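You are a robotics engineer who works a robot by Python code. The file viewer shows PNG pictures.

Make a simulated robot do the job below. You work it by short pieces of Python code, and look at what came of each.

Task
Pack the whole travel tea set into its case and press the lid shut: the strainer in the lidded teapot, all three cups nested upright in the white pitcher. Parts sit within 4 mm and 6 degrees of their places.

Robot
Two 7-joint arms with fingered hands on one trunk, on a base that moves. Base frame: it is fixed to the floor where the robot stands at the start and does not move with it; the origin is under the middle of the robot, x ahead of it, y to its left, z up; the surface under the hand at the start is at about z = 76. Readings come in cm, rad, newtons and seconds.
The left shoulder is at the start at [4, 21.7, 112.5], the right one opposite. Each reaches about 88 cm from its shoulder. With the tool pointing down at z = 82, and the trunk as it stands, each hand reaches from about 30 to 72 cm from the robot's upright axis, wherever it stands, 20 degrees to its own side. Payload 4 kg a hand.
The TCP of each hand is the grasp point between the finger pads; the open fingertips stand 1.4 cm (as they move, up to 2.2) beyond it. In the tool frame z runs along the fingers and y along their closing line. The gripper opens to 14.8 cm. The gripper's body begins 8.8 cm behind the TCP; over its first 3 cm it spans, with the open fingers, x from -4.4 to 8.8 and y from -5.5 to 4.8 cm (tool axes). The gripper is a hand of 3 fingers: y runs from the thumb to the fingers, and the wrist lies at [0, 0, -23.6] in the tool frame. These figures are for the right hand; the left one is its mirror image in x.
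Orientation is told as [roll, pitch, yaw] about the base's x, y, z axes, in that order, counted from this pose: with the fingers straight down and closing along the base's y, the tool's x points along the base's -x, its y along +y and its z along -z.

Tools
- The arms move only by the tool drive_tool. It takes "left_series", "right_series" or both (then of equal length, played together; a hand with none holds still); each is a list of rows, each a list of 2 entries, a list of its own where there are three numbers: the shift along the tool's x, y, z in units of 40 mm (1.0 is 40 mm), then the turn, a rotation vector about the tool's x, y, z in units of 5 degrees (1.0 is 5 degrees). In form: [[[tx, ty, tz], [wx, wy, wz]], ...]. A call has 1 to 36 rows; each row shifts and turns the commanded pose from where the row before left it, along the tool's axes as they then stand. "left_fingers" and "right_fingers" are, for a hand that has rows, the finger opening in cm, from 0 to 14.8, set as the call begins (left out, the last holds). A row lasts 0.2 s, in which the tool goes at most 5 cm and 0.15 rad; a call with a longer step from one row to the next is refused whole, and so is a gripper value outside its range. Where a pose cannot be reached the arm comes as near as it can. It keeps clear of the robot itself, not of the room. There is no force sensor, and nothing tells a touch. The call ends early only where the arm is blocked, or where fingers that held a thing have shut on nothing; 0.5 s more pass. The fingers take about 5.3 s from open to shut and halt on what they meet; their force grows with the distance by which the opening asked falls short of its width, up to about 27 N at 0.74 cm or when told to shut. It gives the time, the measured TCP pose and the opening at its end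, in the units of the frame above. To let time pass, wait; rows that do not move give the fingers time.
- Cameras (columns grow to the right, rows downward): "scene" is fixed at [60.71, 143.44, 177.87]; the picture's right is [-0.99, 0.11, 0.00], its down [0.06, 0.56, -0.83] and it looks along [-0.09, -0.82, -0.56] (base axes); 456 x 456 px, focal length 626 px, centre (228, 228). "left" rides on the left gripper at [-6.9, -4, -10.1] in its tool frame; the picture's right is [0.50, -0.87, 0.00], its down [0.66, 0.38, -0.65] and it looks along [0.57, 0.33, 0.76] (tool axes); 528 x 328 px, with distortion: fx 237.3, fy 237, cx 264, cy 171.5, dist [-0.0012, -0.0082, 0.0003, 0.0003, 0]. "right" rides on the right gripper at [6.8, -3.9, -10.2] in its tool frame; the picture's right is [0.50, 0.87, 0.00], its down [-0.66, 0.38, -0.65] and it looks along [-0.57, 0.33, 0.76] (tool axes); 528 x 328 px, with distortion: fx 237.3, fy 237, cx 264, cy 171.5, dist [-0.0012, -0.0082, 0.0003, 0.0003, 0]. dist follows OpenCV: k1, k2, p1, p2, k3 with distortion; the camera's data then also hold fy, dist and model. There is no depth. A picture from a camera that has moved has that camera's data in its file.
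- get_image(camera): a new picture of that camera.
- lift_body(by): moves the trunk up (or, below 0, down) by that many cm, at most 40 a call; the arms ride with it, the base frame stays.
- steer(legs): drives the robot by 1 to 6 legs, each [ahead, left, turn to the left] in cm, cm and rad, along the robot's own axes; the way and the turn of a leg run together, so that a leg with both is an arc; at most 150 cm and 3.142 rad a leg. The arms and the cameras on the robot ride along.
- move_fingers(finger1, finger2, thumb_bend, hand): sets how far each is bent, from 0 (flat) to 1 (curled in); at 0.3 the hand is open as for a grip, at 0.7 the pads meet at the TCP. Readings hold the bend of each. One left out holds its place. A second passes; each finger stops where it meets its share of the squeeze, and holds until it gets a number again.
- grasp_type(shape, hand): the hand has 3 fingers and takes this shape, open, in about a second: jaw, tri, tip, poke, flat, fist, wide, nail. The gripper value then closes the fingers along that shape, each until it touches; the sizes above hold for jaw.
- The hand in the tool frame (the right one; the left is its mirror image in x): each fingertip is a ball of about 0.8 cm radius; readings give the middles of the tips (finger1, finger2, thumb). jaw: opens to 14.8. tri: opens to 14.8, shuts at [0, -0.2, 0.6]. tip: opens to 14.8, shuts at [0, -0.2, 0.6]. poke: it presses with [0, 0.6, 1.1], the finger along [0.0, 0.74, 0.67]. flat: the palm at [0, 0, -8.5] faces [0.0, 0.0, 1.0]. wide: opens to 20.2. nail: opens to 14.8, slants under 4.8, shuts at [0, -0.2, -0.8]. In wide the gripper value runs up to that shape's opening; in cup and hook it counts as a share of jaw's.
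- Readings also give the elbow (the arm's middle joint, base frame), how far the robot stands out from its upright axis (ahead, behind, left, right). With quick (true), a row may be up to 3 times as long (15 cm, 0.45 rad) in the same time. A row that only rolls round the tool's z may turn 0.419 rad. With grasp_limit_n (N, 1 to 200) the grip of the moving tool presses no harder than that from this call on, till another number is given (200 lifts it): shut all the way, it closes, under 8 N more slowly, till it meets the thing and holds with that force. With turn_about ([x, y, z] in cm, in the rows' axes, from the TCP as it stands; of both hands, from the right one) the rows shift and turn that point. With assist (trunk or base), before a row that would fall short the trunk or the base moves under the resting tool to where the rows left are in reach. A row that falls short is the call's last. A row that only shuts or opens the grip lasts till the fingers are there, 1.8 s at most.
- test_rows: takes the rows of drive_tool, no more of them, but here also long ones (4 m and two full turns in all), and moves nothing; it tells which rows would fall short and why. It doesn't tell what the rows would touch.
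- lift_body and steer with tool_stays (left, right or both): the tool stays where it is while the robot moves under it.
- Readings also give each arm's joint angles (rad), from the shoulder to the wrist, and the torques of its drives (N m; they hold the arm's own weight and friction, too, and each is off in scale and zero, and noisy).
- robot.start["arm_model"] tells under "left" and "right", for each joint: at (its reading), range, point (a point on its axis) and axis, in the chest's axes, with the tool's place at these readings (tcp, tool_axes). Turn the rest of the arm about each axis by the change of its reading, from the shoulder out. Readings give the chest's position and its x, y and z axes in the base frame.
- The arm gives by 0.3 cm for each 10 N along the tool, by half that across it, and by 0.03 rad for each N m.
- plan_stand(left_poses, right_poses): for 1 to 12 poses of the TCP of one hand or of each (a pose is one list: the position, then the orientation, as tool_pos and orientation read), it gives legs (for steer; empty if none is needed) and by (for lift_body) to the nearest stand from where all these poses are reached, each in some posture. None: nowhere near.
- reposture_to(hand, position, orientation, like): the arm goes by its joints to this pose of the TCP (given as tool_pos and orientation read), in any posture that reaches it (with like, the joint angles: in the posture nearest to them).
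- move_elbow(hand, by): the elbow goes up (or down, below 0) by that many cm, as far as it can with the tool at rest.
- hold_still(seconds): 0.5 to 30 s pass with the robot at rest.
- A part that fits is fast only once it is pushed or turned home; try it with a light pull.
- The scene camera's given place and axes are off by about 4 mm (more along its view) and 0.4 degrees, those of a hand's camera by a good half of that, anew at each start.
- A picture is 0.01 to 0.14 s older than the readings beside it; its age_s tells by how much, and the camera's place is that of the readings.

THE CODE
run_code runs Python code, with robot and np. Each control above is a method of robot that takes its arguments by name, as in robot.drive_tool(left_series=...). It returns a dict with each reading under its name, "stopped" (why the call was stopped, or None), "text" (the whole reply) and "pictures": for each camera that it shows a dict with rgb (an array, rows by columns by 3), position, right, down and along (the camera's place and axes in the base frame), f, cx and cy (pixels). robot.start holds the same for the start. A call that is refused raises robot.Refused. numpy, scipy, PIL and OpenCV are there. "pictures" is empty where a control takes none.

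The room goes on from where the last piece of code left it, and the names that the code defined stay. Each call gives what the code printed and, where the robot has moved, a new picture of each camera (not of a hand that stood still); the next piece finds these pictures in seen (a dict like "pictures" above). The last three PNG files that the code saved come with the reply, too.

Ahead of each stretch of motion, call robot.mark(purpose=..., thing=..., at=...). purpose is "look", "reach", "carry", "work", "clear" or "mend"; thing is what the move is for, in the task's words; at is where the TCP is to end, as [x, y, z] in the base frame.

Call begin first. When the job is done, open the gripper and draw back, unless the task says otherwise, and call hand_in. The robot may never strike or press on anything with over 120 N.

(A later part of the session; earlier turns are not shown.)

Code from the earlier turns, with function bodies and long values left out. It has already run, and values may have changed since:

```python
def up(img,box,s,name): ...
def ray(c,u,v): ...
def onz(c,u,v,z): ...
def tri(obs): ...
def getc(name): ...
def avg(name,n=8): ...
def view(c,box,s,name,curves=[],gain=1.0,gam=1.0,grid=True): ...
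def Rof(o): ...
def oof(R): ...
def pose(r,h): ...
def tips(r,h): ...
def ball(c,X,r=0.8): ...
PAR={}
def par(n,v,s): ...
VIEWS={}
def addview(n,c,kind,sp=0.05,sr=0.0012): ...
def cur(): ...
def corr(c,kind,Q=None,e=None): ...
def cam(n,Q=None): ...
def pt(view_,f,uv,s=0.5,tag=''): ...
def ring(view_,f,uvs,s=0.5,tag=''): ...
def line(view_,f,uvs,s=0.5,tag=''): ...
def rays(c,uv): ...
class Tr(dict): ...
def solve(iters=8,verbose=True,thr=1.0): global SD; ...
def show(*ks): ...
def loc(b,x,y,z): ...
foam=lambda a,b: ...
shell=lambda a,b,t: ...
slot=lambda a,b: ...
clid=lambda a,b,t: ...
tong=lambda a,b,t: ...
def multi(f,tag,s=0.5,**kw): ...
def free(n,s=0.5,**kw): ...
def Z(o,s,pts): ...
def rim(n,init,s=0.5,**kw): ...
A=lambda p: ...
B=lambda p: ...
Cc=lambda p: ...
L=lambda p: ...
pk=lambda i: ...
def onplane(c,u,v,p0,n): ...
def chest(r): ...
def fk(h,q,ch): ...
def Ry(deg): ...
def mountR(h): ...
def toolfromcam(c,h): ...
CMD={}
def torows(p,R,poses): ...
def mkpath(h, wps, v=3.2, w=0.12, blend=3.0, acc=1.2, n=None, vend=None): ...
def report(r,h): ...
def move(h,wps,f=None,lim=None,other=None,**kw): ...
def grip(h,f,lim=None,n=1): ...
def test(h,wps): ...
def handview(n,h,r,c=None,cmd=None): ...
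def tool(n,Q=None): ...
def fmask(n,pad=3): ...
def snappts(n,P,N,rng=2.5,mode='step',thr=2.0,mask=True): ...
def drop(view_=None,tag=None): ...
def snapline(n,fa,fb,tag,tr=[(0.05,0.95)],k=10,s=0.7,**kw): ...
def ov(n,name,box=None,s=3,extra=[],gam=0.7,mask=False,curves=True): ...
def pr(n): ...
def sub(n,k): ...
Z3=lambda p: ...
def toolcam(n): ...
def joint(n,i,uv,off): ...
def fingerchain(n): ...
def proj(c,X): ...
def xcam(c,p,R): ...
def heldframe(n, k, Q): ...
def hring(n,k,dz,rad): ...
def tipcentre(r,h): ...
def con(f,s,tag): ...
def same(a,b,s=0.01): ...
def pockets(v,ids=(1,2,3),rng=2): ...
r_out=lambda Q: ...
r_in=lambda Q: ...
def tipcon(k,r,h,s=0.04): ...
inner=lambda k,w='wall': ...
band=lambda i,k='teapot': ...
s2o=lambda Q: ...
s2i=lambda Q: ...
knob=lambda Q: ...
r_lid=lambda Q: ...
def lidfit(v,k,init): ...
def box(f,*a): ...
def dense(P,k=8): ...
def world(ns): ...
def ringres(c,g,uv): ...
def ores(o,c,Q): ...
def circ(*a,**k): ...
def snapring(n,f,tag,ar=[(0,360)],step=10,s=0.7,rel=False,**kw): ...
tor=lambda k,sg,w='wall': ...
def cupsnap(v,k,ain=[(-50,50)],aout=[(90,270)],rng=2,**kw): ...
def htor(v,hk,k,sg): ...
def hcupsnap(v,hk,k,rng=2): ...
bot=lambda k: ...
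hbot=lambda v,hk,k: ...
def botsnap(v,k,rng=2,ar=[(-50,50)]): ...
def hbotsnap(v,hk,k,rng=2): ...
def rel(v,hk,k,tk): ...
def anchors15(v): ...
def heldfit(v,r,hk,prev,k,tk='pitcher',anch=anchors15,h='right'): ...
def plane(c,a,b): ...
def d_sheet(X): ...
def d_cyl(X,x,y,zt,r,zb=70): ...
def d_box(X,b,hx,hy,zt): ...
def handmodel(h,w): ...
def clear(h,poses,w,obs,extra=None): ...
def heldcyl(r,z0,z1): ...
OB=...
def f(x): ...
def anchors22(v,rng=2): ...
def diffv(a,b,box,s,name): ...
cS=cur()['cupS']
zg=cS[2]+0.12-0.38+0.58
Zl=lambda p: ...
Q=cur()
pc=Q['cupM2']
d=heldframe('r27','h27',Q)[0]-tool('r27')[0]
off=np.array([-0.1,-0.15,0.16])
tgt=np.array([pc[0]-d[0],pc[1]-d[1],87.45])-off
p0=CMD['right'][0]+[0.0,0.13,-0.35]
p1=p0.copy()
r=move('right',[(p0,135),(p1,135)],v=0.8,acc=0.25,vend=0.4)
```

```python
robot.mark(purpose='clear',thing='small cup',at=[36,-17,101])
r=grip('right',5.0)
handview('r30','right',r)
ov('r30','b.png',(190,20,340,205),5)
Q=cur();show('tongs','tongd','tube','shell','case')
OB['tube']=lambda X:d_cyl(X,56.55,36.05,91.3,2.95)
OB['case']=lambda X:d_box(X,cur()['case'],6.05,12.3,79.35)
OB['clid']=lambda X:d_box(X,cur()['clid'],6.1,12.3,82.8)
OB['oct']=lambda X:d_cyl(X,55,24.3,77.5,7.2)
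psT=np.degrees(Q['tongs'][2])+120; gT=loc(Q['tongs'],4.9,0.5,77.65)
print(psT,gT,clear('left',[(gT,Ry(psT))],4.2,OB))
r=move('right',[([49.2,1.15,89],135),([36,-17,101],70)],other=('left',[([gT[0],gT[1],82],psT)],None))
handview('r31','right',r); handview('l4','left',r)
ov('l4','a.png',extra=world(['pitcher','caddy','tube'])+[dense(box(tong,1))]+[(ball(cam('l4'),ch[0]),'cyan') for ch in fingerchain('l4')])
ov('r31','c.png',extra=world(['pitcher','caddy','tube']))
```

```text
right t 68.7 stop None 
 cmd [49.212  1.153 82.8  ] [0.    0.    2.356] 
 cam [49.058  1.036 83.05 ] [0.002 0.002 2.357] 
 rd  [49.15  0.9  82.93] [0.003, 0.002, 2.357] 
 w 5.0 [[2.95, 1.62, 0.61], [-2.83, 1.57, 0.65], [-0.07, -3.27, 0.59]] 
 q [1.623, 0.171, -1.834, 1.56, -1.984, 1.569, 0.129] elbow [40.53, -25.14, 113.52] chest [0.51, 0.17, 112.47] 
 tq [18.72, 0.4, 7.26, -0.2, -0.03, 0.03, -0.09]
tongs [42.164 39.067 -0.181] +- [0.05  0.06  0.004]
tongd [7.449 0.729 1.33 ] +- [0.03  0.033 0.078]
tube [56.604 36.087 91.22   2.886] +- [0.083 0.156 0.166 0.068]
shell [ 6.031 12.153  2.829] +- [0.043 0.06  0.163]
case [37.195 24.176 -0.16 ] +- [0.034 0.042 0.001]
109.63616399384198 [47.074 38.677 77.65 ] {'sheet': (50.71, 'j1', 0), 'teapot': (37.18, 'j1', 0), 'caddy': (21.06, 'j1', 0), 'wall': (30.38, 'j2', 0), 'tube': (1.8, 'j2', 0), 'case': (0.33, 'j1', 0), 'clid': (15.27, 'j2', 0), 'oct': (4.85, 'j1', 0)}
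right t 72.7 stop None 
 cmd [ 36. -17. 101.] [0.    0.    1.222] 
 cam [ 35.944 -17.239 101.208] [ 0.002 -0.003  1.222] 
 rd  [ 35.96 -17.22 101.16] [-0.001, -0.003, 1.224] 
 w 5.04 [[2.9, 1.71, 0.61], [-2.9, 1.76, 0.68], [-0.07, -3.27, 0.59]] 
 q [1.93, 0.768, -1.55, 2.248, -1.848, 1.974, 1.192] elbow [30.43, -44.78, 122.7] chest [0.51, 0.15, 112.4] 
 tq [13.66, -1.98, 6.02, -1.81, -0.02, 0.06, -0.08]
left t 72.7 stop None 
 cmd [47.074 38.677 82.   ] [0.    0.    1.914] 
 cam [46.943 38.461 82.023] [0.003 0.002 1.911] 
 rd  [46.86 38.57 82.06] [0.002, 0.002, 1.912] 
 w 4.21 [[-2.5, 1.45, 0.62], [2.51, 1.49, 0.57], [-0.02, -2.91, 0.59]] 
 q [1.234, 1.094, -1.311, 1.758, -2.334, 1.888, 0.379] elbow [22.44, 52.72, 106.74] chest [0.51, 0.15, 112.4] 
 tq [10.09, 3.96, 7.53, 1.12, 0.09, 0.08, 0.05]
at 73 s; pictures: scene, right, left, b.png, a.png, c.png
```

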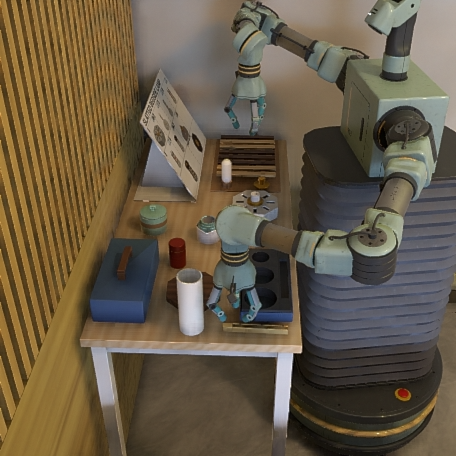

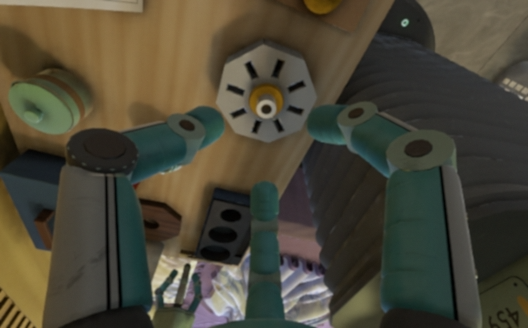

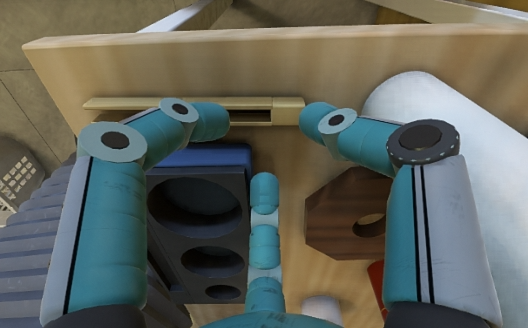

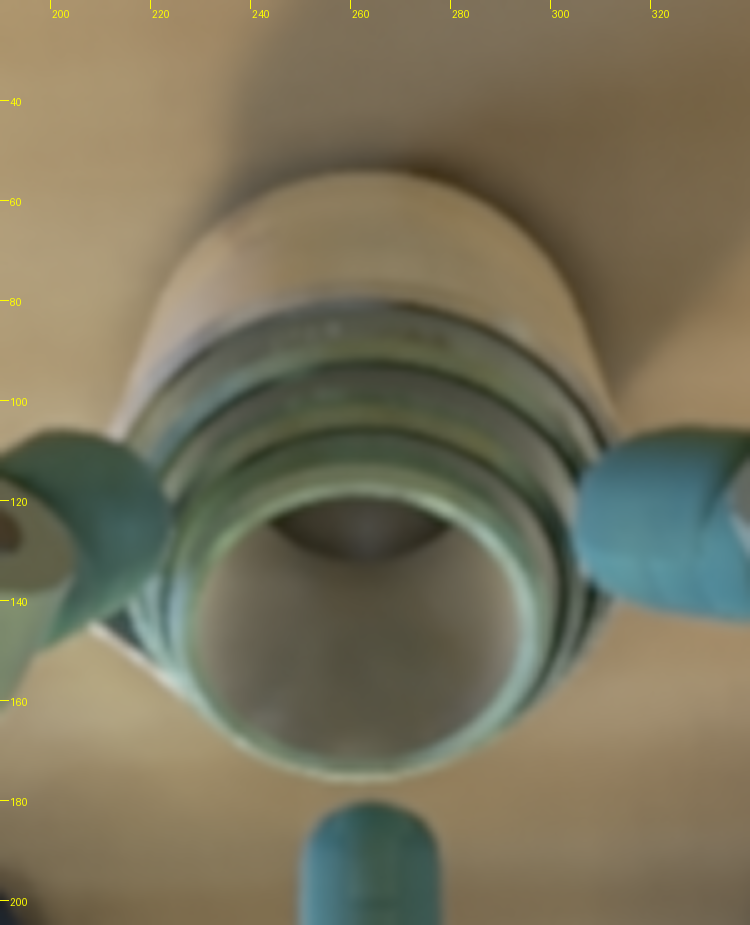

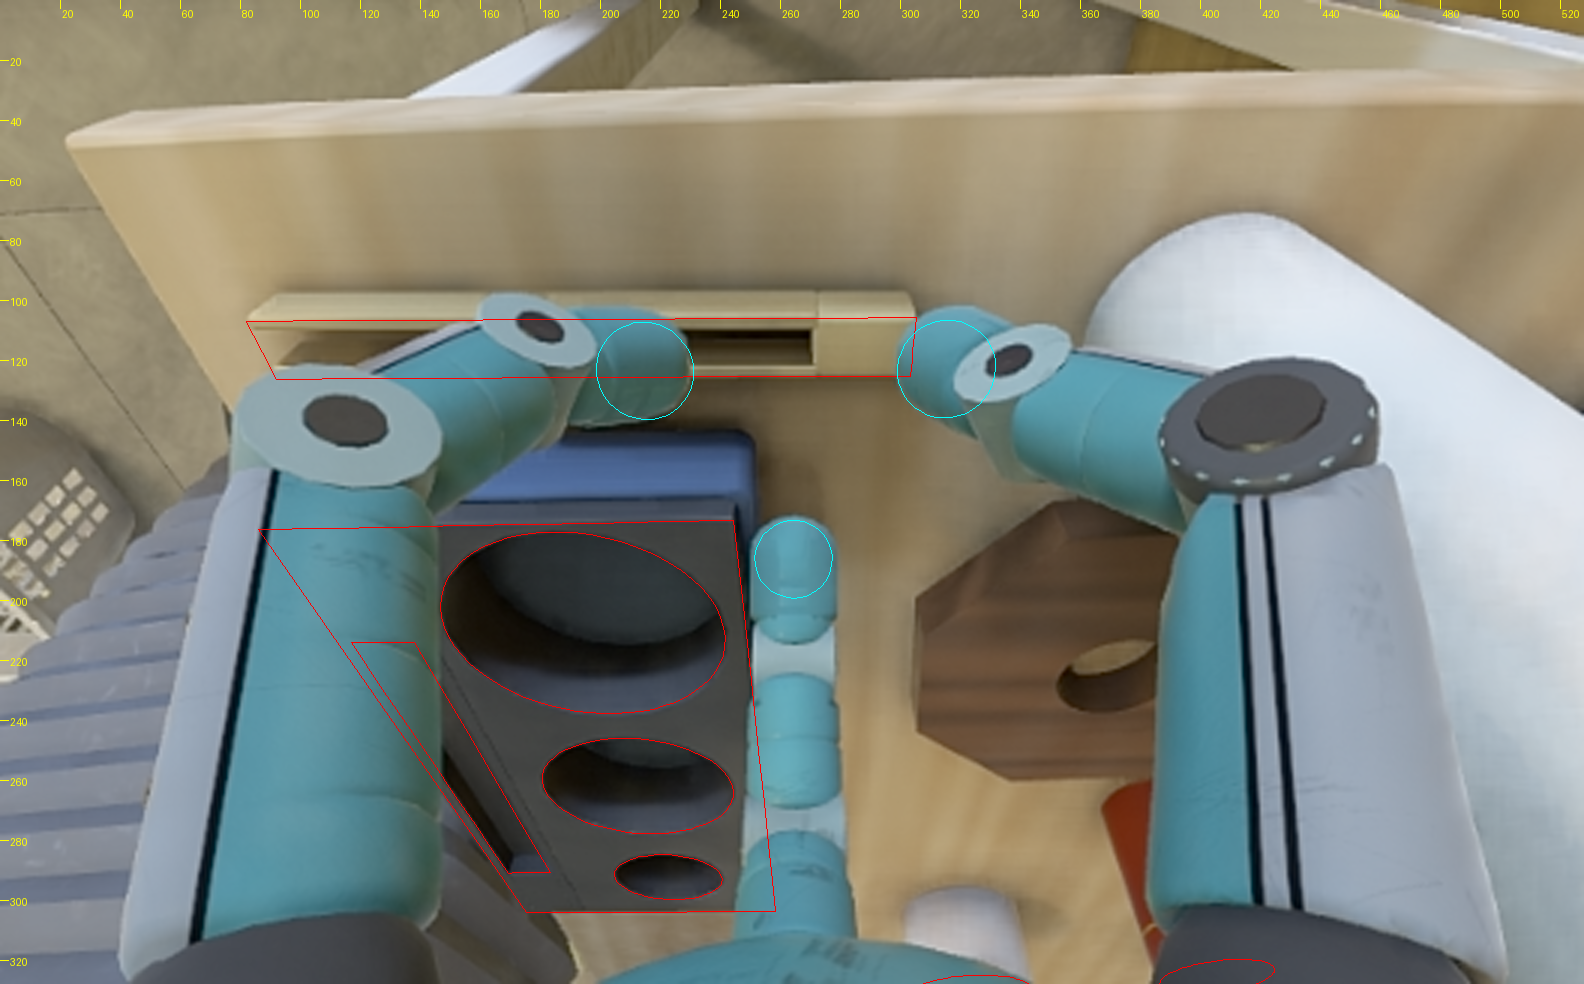

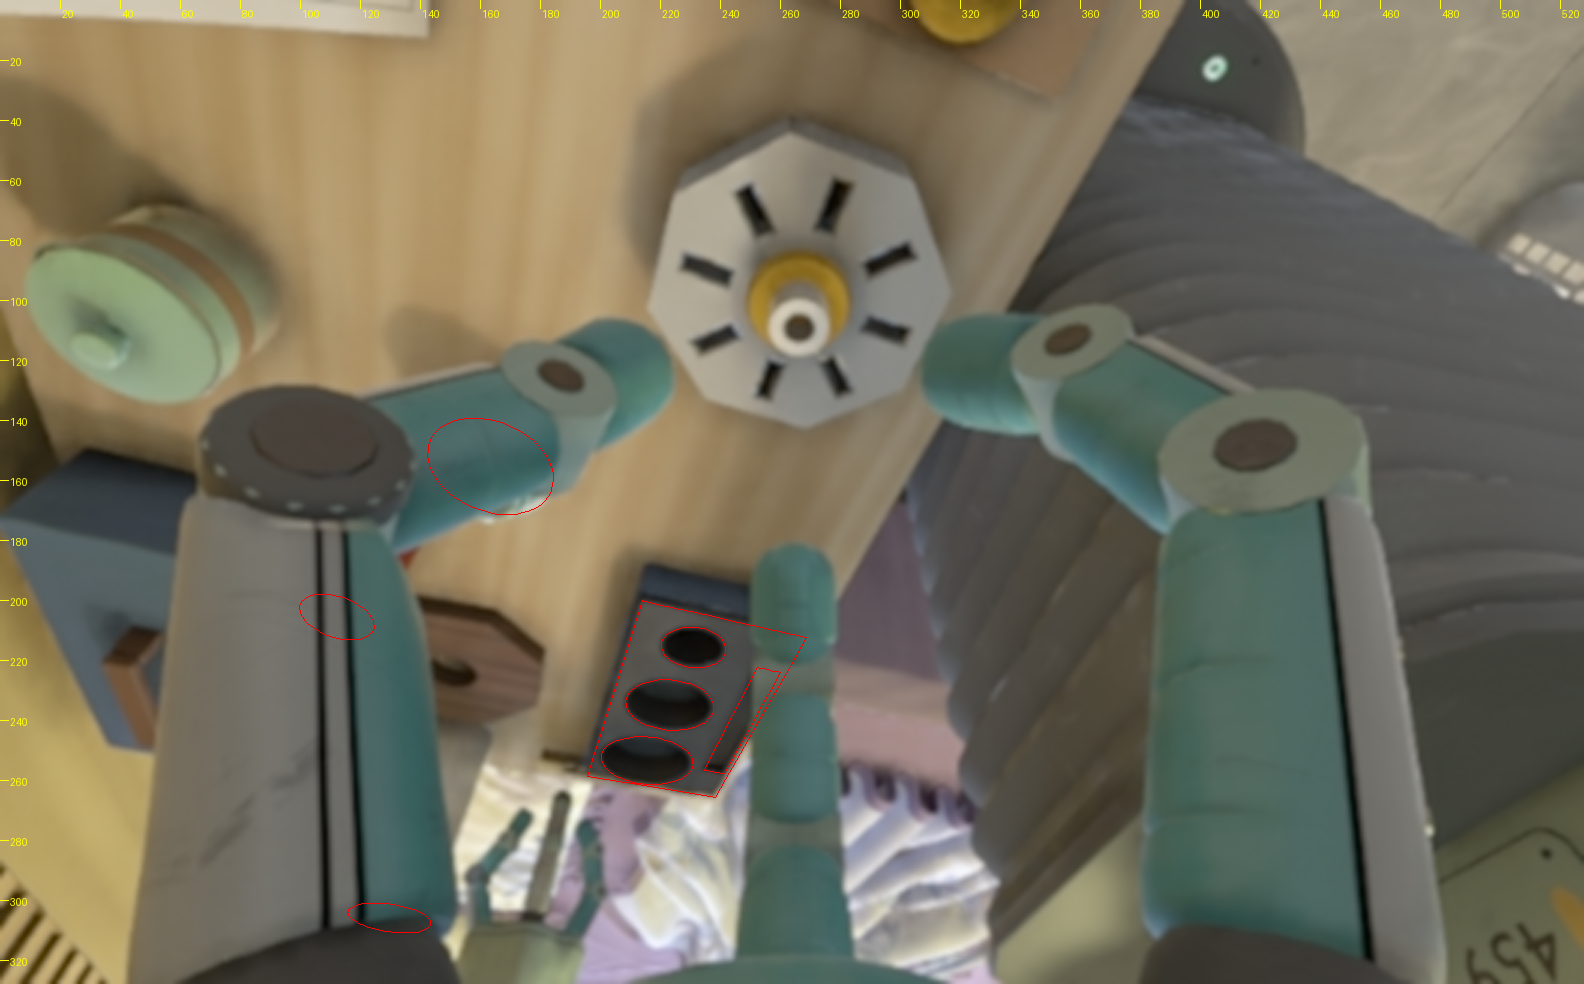

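```python
par('pdepth',2.6,.5);par('sdepth',0.7,.4);par('tjoint',2.3,.5)
pkb=lambda i:(lambda Q:pk(i)(Q)-[0,0,Q['pdepth'][0],0])
slotb=lambda a,b:(lambda Q:slot(a,b)(Q)-[0,0,Q['sdepth'][0]])
multi(tong(-1,1,1),'t',l4=(82.3,107)); multi(tong(-1,1,0),'t',l4=(92,98.3)); multi(tong(1,1,0),'t',l4=(303,97.2)); multi(tong(1,1,1),'t',l4=(305.3,105.5))
tj=lambda b,t:(lambda Q:loc(Q['tongs'],Q['tongd'][0]-Q['tjoint'][0],b*Q['tongd'][1],Q['tz'][0]+t*Q['tongd'][2]))
multi(tj(1,0),'t',l4=(272.3,97.2)); multi(tj(-1,1),'t',l4=(272,125.3))
multi(foam(1,1),'f++',l4=(244.7,173.2)); multi(slot(1,-1),'s+-',l4=(183.3,290.4)); multi(slot(-1,-1),'s--',l4=(169.3,290.4)); multi(slotb(-1,-1),'sb',l4=(170.7,284.2))
for it in range(2):
    pockets('l4'); pockets('r31')
    snapring('l4',pkb(1),'pkb1',[(130,230)],rel=True,rng=4-2*it,thr=2); snapring('l4',pkb(2),'pkb2',[(150,210)],rel=True,rng=4-2*it,thr=2)
    snapline('l4',tong(1,1,0),tong(-1,1,0),'tb',k=20,rng=2); snapline('l4',tong(1,-1,1),tong(-1,-1,1),'tt',k=30,rng=2)
    for v in('l1','l3'): snapline(v,tong(1,-1,1),tong(-1,-1,1),'tt',k=10,rng=1.2); snapline(v,tong(1,1,0),tong(-1,1,0),'tb',k=10,rng=1.2)
    solve(verbose=False,iters=3)
show('m_left','tongs','tongd','tjoint','pdepth','sdepth','slot','foam','tz');off=tool('l4')[0]-CMD['left'][0];print(off)
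ov('l4','a.png',(70,80,340,310),6)
```

```text
m_left [-0.046  0.203  0.49  -0.001 -0.002  0.002] +- [0.075 0.073 0.077 0.001 0.002 0.001]
tongs [42.152 39.088 -0.183] +- [0.045 0.049 0.002]
tongd [7.442 0.733 1.33 ] +- [0.025 0.011 0.04 ]
tjoint [2.174] +- [0.033]
pdepth [2.726] +- [0.028]
sdepth [0.789] +- [0.065]
slot [-4.469  0.031  0.9    7.628] +- [0.026 0.036 0.018 0.03 ]
foam [ 5.756 11.972  3.337] +- [0.019 0.024 0.039]
tz [75.978] +- [0.073]
[-0.173 -0.162  0.069]
at 73 s; pictures: a.png
```

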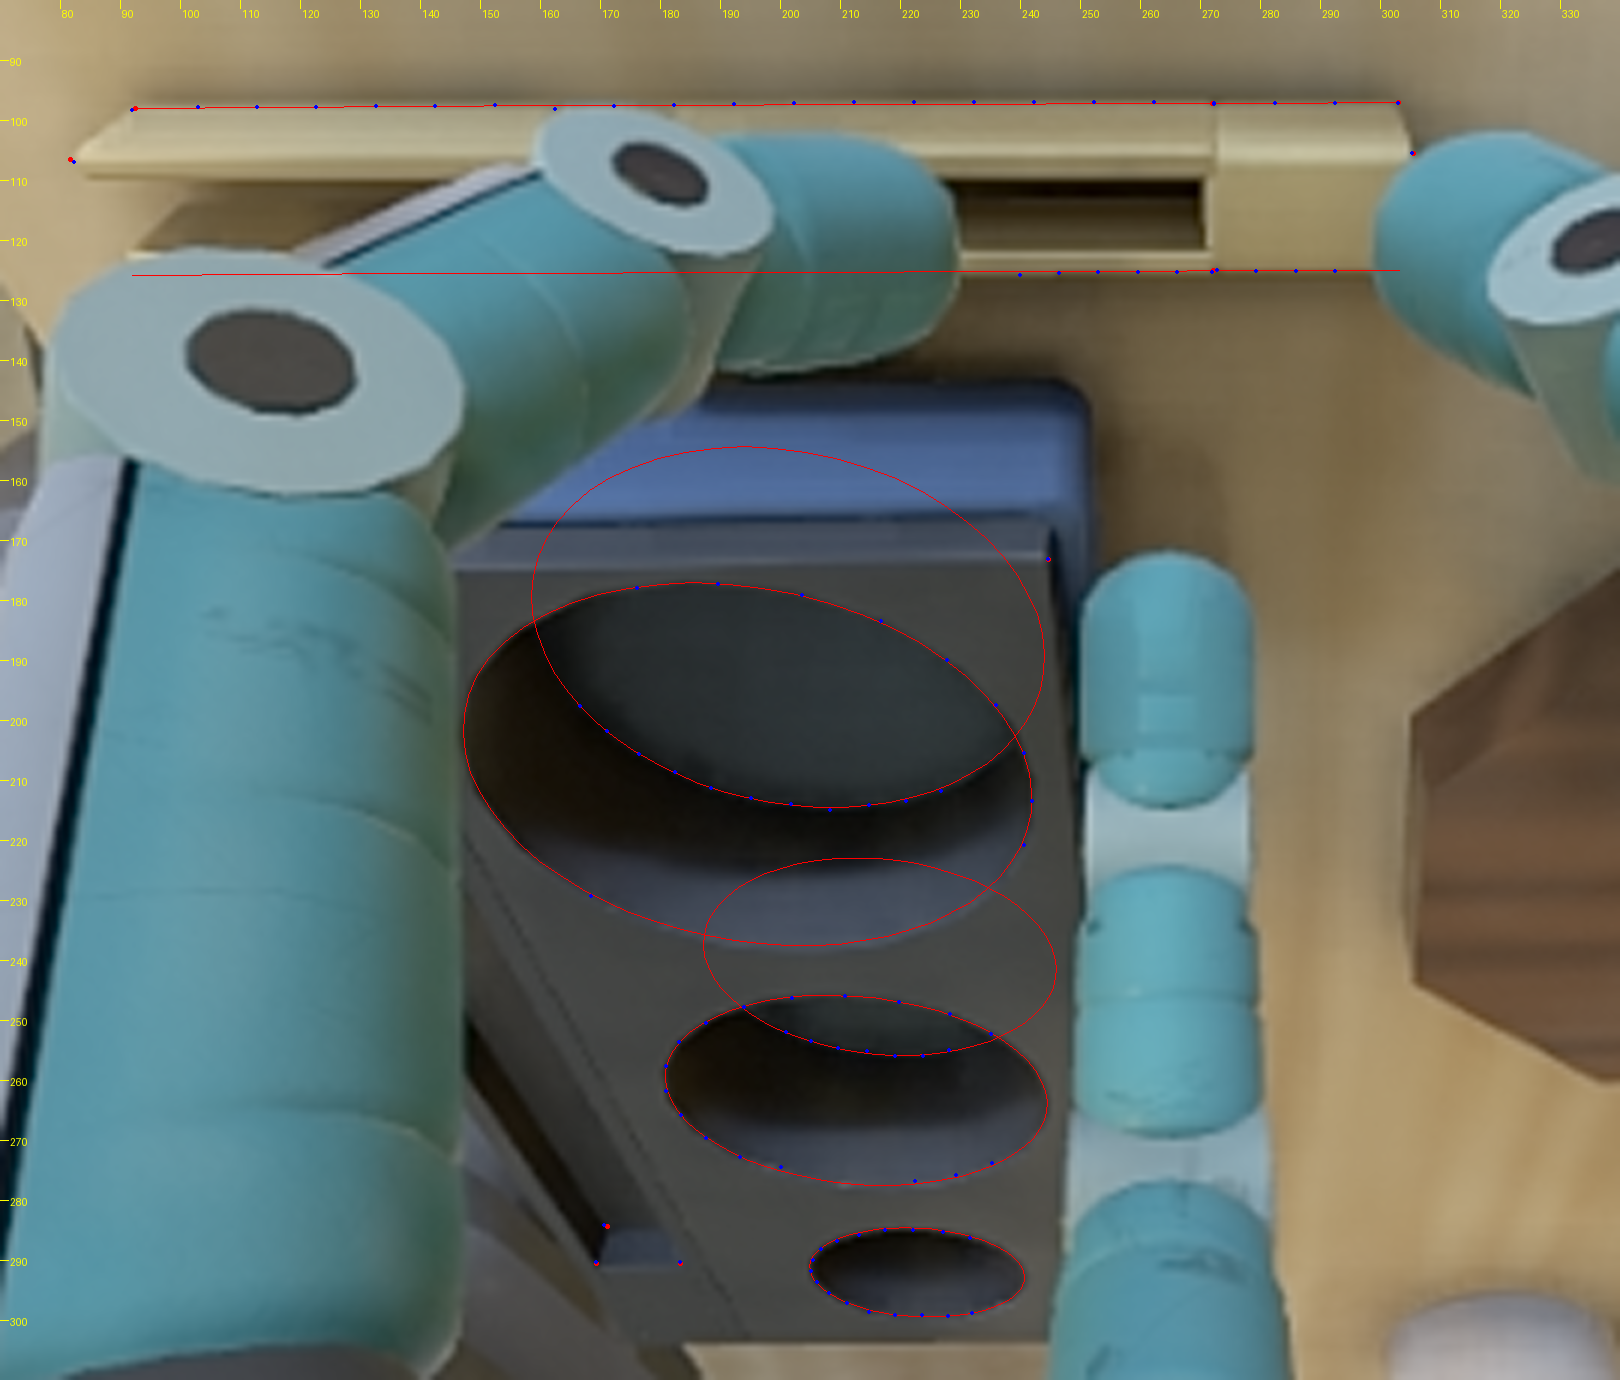

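```python
Q=cur(); psT=np.degrees(Q['tongs'][2])+120; gT=loc(Q['tongs'],5.05,0.52,77.62)
robot.mark(purpose='reach',thing='tongs',at=[float(x) for x in gT])
r=move('left',[(gT-off+[0,0,2.5],psT),(gT-off,psT)],v=1.2,acc=0.6)
handview('l5','left',r)
r=grip('left',1.9,lim=6)
handview('l6','left',r)
for v,f in[('l5','a.png'),('l6','b.png')]:
    ov(v,f,extra=world([])+[dense(box(tong,1))]+[(ball(cam(v),ch[0]),'cyan') for ch in fingerchain(v)])
view(corr(avg('scene',4),'scene'),(195,280,305,350),10,'c.png',[dense(box(tong,1))])
```

```text
left t 74.3 stop None 
 cmd [47.386 38.844 77.551] [0.    0.    1.912] 
 cam [47.118 38.634 77.616] [0.003 0.004 1.91 ] 
 rd  [47.27 38.67 77.72] [0.003, 0.002, 1.912] 
 w 4.21 [[-2.5, 1.45, 0.62], [2.51, 1.49, 0.57], [-0.02, -2.91, 0.59]] 
 q [1.14, 1.065, -1.309, 1.702, -2.342, 1.782, 0.403] elbow [22.52, 52.02, 104.65] chest [0.51, 0.15, 112.4] 
 tq [10.09, 3.59, 7.02, 1.2, 0.04, -0.13, 0.06]
left t 75.9 stop None 
 cmd [47.386 38.844 77.551] [0.    0.    1.912] 
 cam [47.102 38.633 77.616] [0.003 0.004 1.91 ] 
 rd  [47.26 38.68 77.73] [0.002, 0.002, 1.912] 
 w 2.41 [[-1.45, 0.55, 0.41], [1.7, 1.01, 0.5], [0.01, -1.46, 0.41]] 
 q [1.14, 1.066, -1.309, 1.702, -2.342, 1.782, 0.405] elbow [22.52, 52.02, 104.65] chest [0.51, 0.15, 112.4] 
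 tq [9.56, 3.92, 6.43, 1.75, 0.06, 0.04, 0.06]
at 76 s; pictures: scene, left, a.png, b.png, c.png
```

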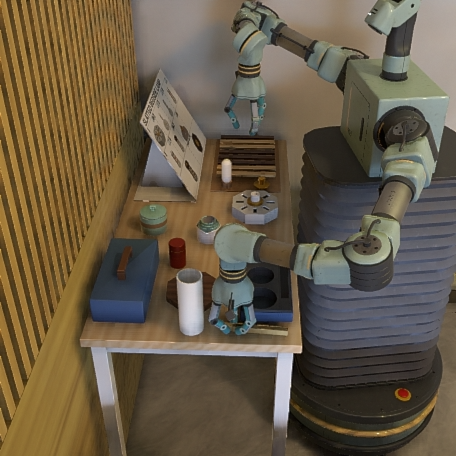

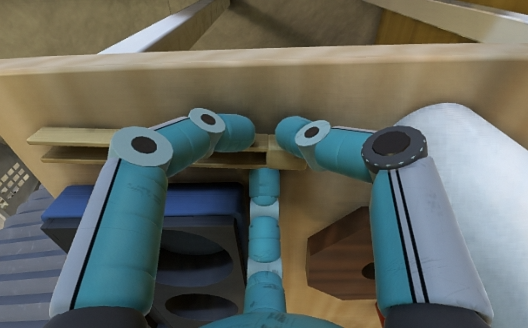

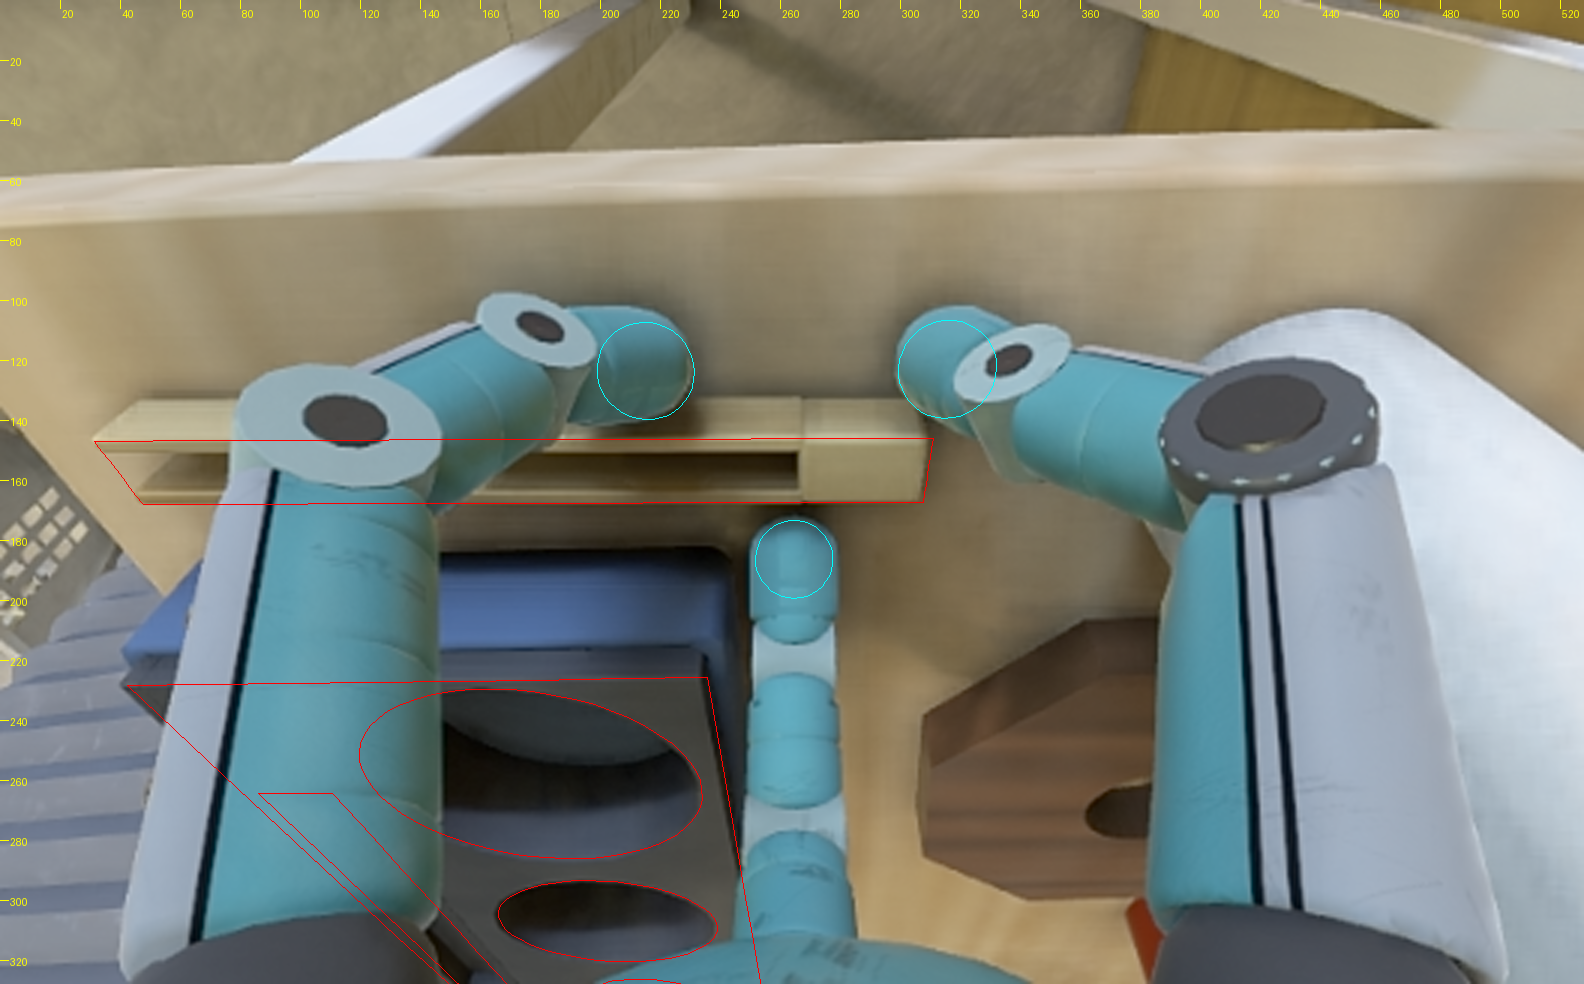

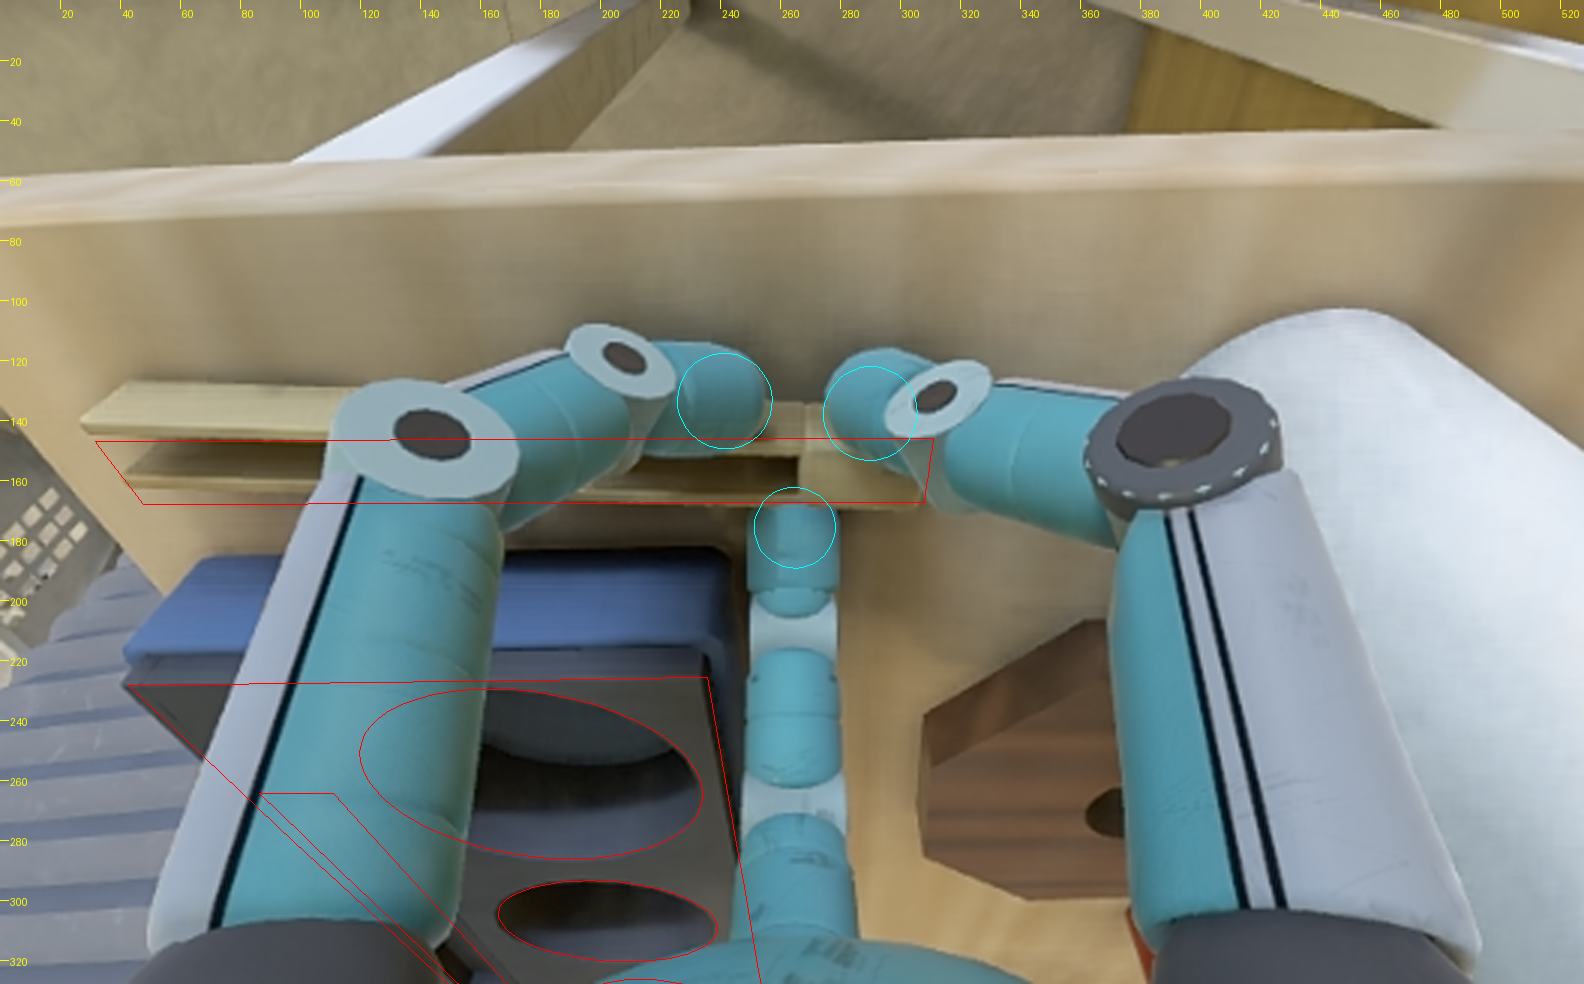

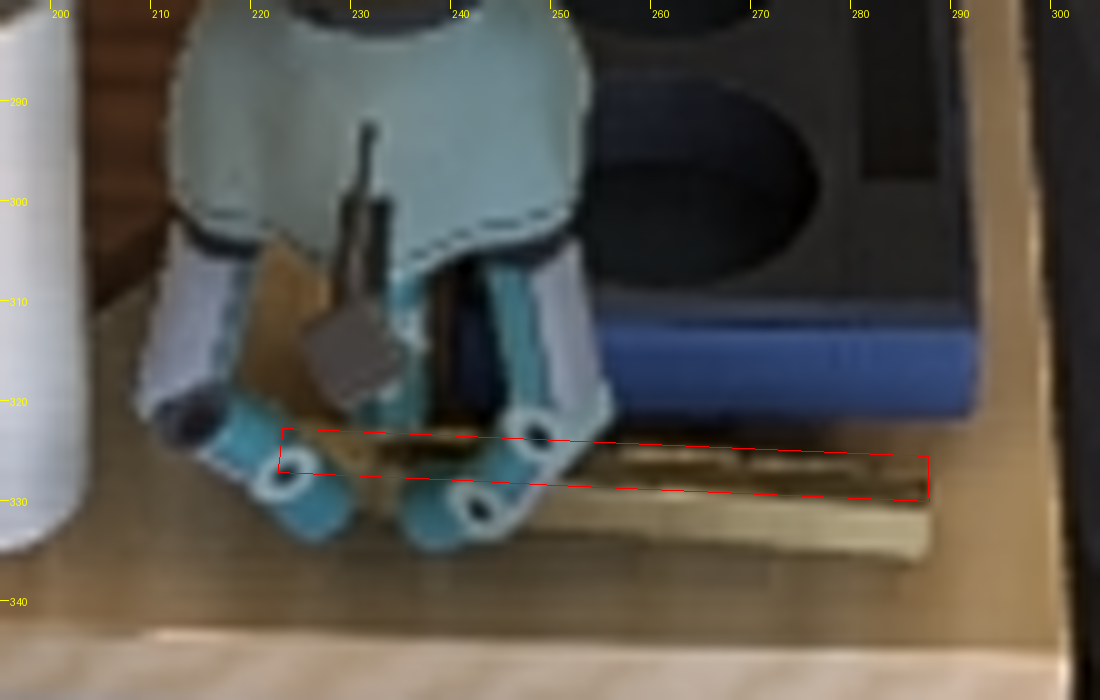

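```python
robot.mark(purpose='carry',thing='tongs into their slot',at=[32.5,19.8,80.8])
r=move('left',[(CMD['left'][0]+[0,0,1.5],psT)],v=0.7,acc=0.4)
handview('l7','left',r)
ov('l7','a.png',(0,80,360,260),5)
view(corr(avg('scene',4),'scene'),(195,280,305,350),10,'c.png',[dense(box(tong,1))])
```

```text
left t 77.2 stop None 
 cmd [47.386 38.844 79.051] [0.    0.    1.912] 
 cam [47.301 38.592 79.313] [0.004 0.002 1.91 ] 
 rd  [47.17 38.64 79.18] [0.002, 0.002, 1.91] 
 w 2.29 [[-1.25, 0.67, 0.38], [1.78, 0.99, 0.4], [0.07, -1.47, 0.42]] 
 q [1.173, 1.077, -1.309, 1.719, -2.339, 1.817, 0.393] elbow [22.49, 52.37, 105.66] chest [0.51, 0.15, 112.4] 
 tq [9.93, 4.51, 6.92, 0.97, 0.03, 0.05, 0.01]
at 77 s; pictures: scene, left, a.png, c.png
```

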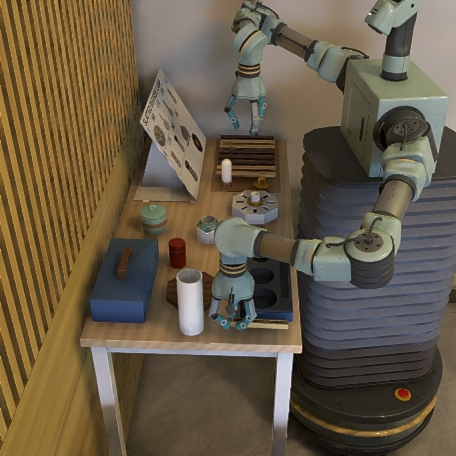

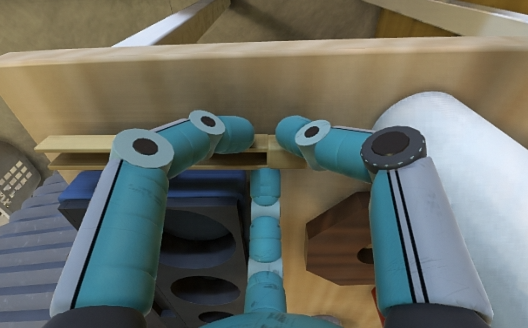

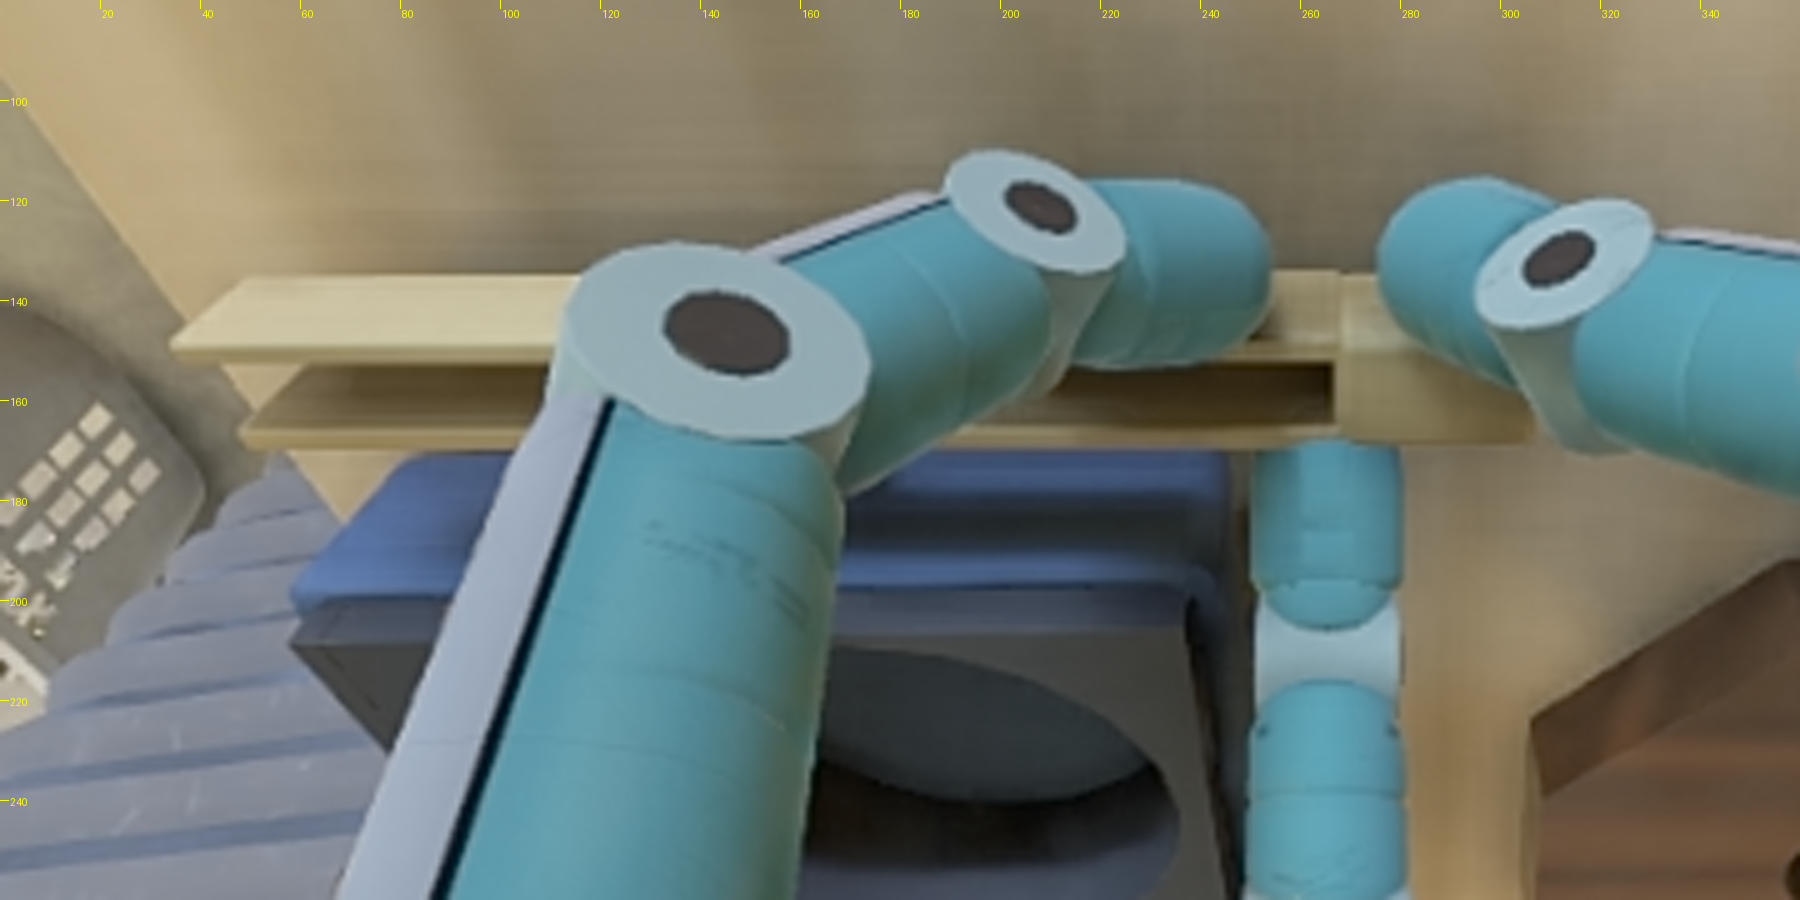

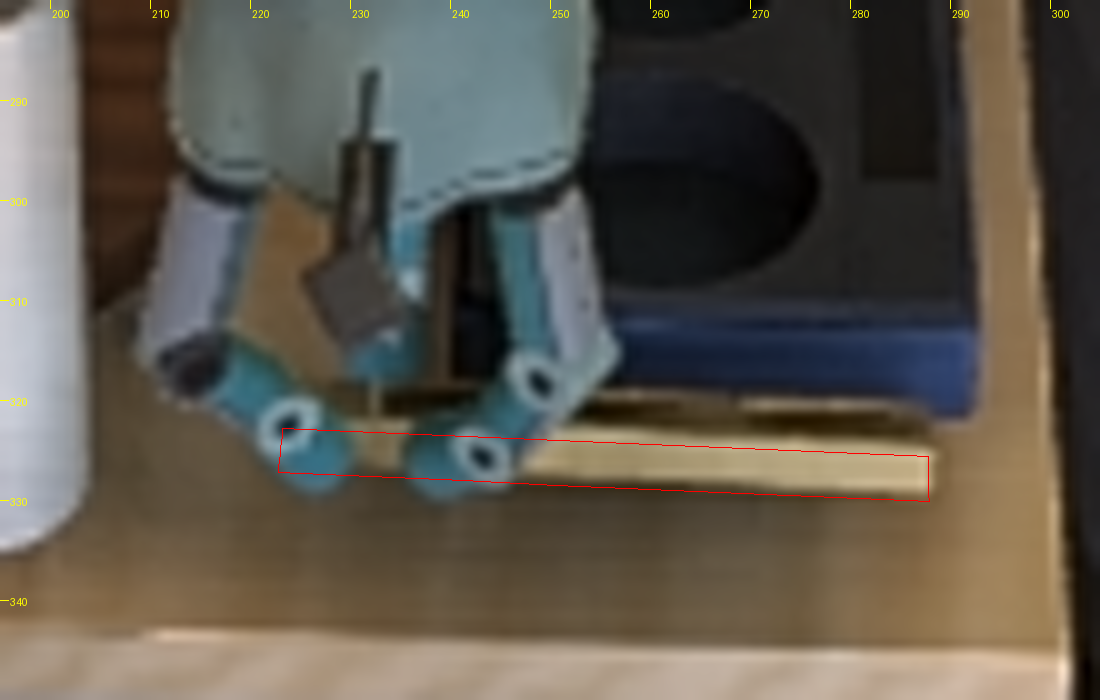

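```python
Q=cur(); sc_=loc(Q['case'],Q['slot'][0],Q['slot'][1],0); tb=np.r_[sc_[:2],Q['case'][2]-np.pi/2]; psS=np.degrees(tb[2])+120
tgt=loc(tb,5.05,0.52,81.9)-off
wp=[(CMD['left'][0]+[-0.3,0,5.2],psT),(np.r_[tgt[:2],84.3],psS),(tgt,psS)]
P_=mkpath('left',wp,v=2.4,w=.11,blend=2); cl=clear('left',P_,2.3,{k:OB[k] for k in('tube','case')});print(cl,robot.test_rows(left_series=torows(*CMD['left'],P_))['text'])
r=move('left',wp,v=2.4,w=.11,blend=2,acc=0.8)
handview('l8','left',r); addview('s8b',avg('scene',4),'scene')
ov('l8','a.png',extra=world([]))
view(cam('s8b'),(230,200,330,330),9,'c.png')
```

```text
{'tube': (1.8, 'j2', 3), 'case': (0.67, 'j1', 0)} every row is in reach
left fingertips at the last pose, as now bent (base frame): [[33.5, 21.0, 81.6], [30.4, 20.1, 81.5], [33.0, 18.4, 81.5]]
left t 81.8 stop None 
 cmd [32.667 20.015 81.831] [0.    0.    0.364] 
 cam [32.59  19.809 82.025] [0.    0.006 0.358] 
 rd  [32.67 19.84 81.91] [0.001, 0.007, 0.359] 
 w 2.28 [[-1.28, 0.61, 0.31], [1.78, 0.99, 0.4], [0.01, -1.52, 0.38]] 
 q [1.328, 0.869, -1.56, 2.435, -2.423, 1.916, -0.265] elbow [29.07, 47.92, 106.17] chest [0.5, 0.1, 112.4] 
 tq [9.15, 2.35, 5.47, 1.05, -0.05, -0.05, 0.06]
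at 82 s; pictures: scene, left, a.png, c.png
```

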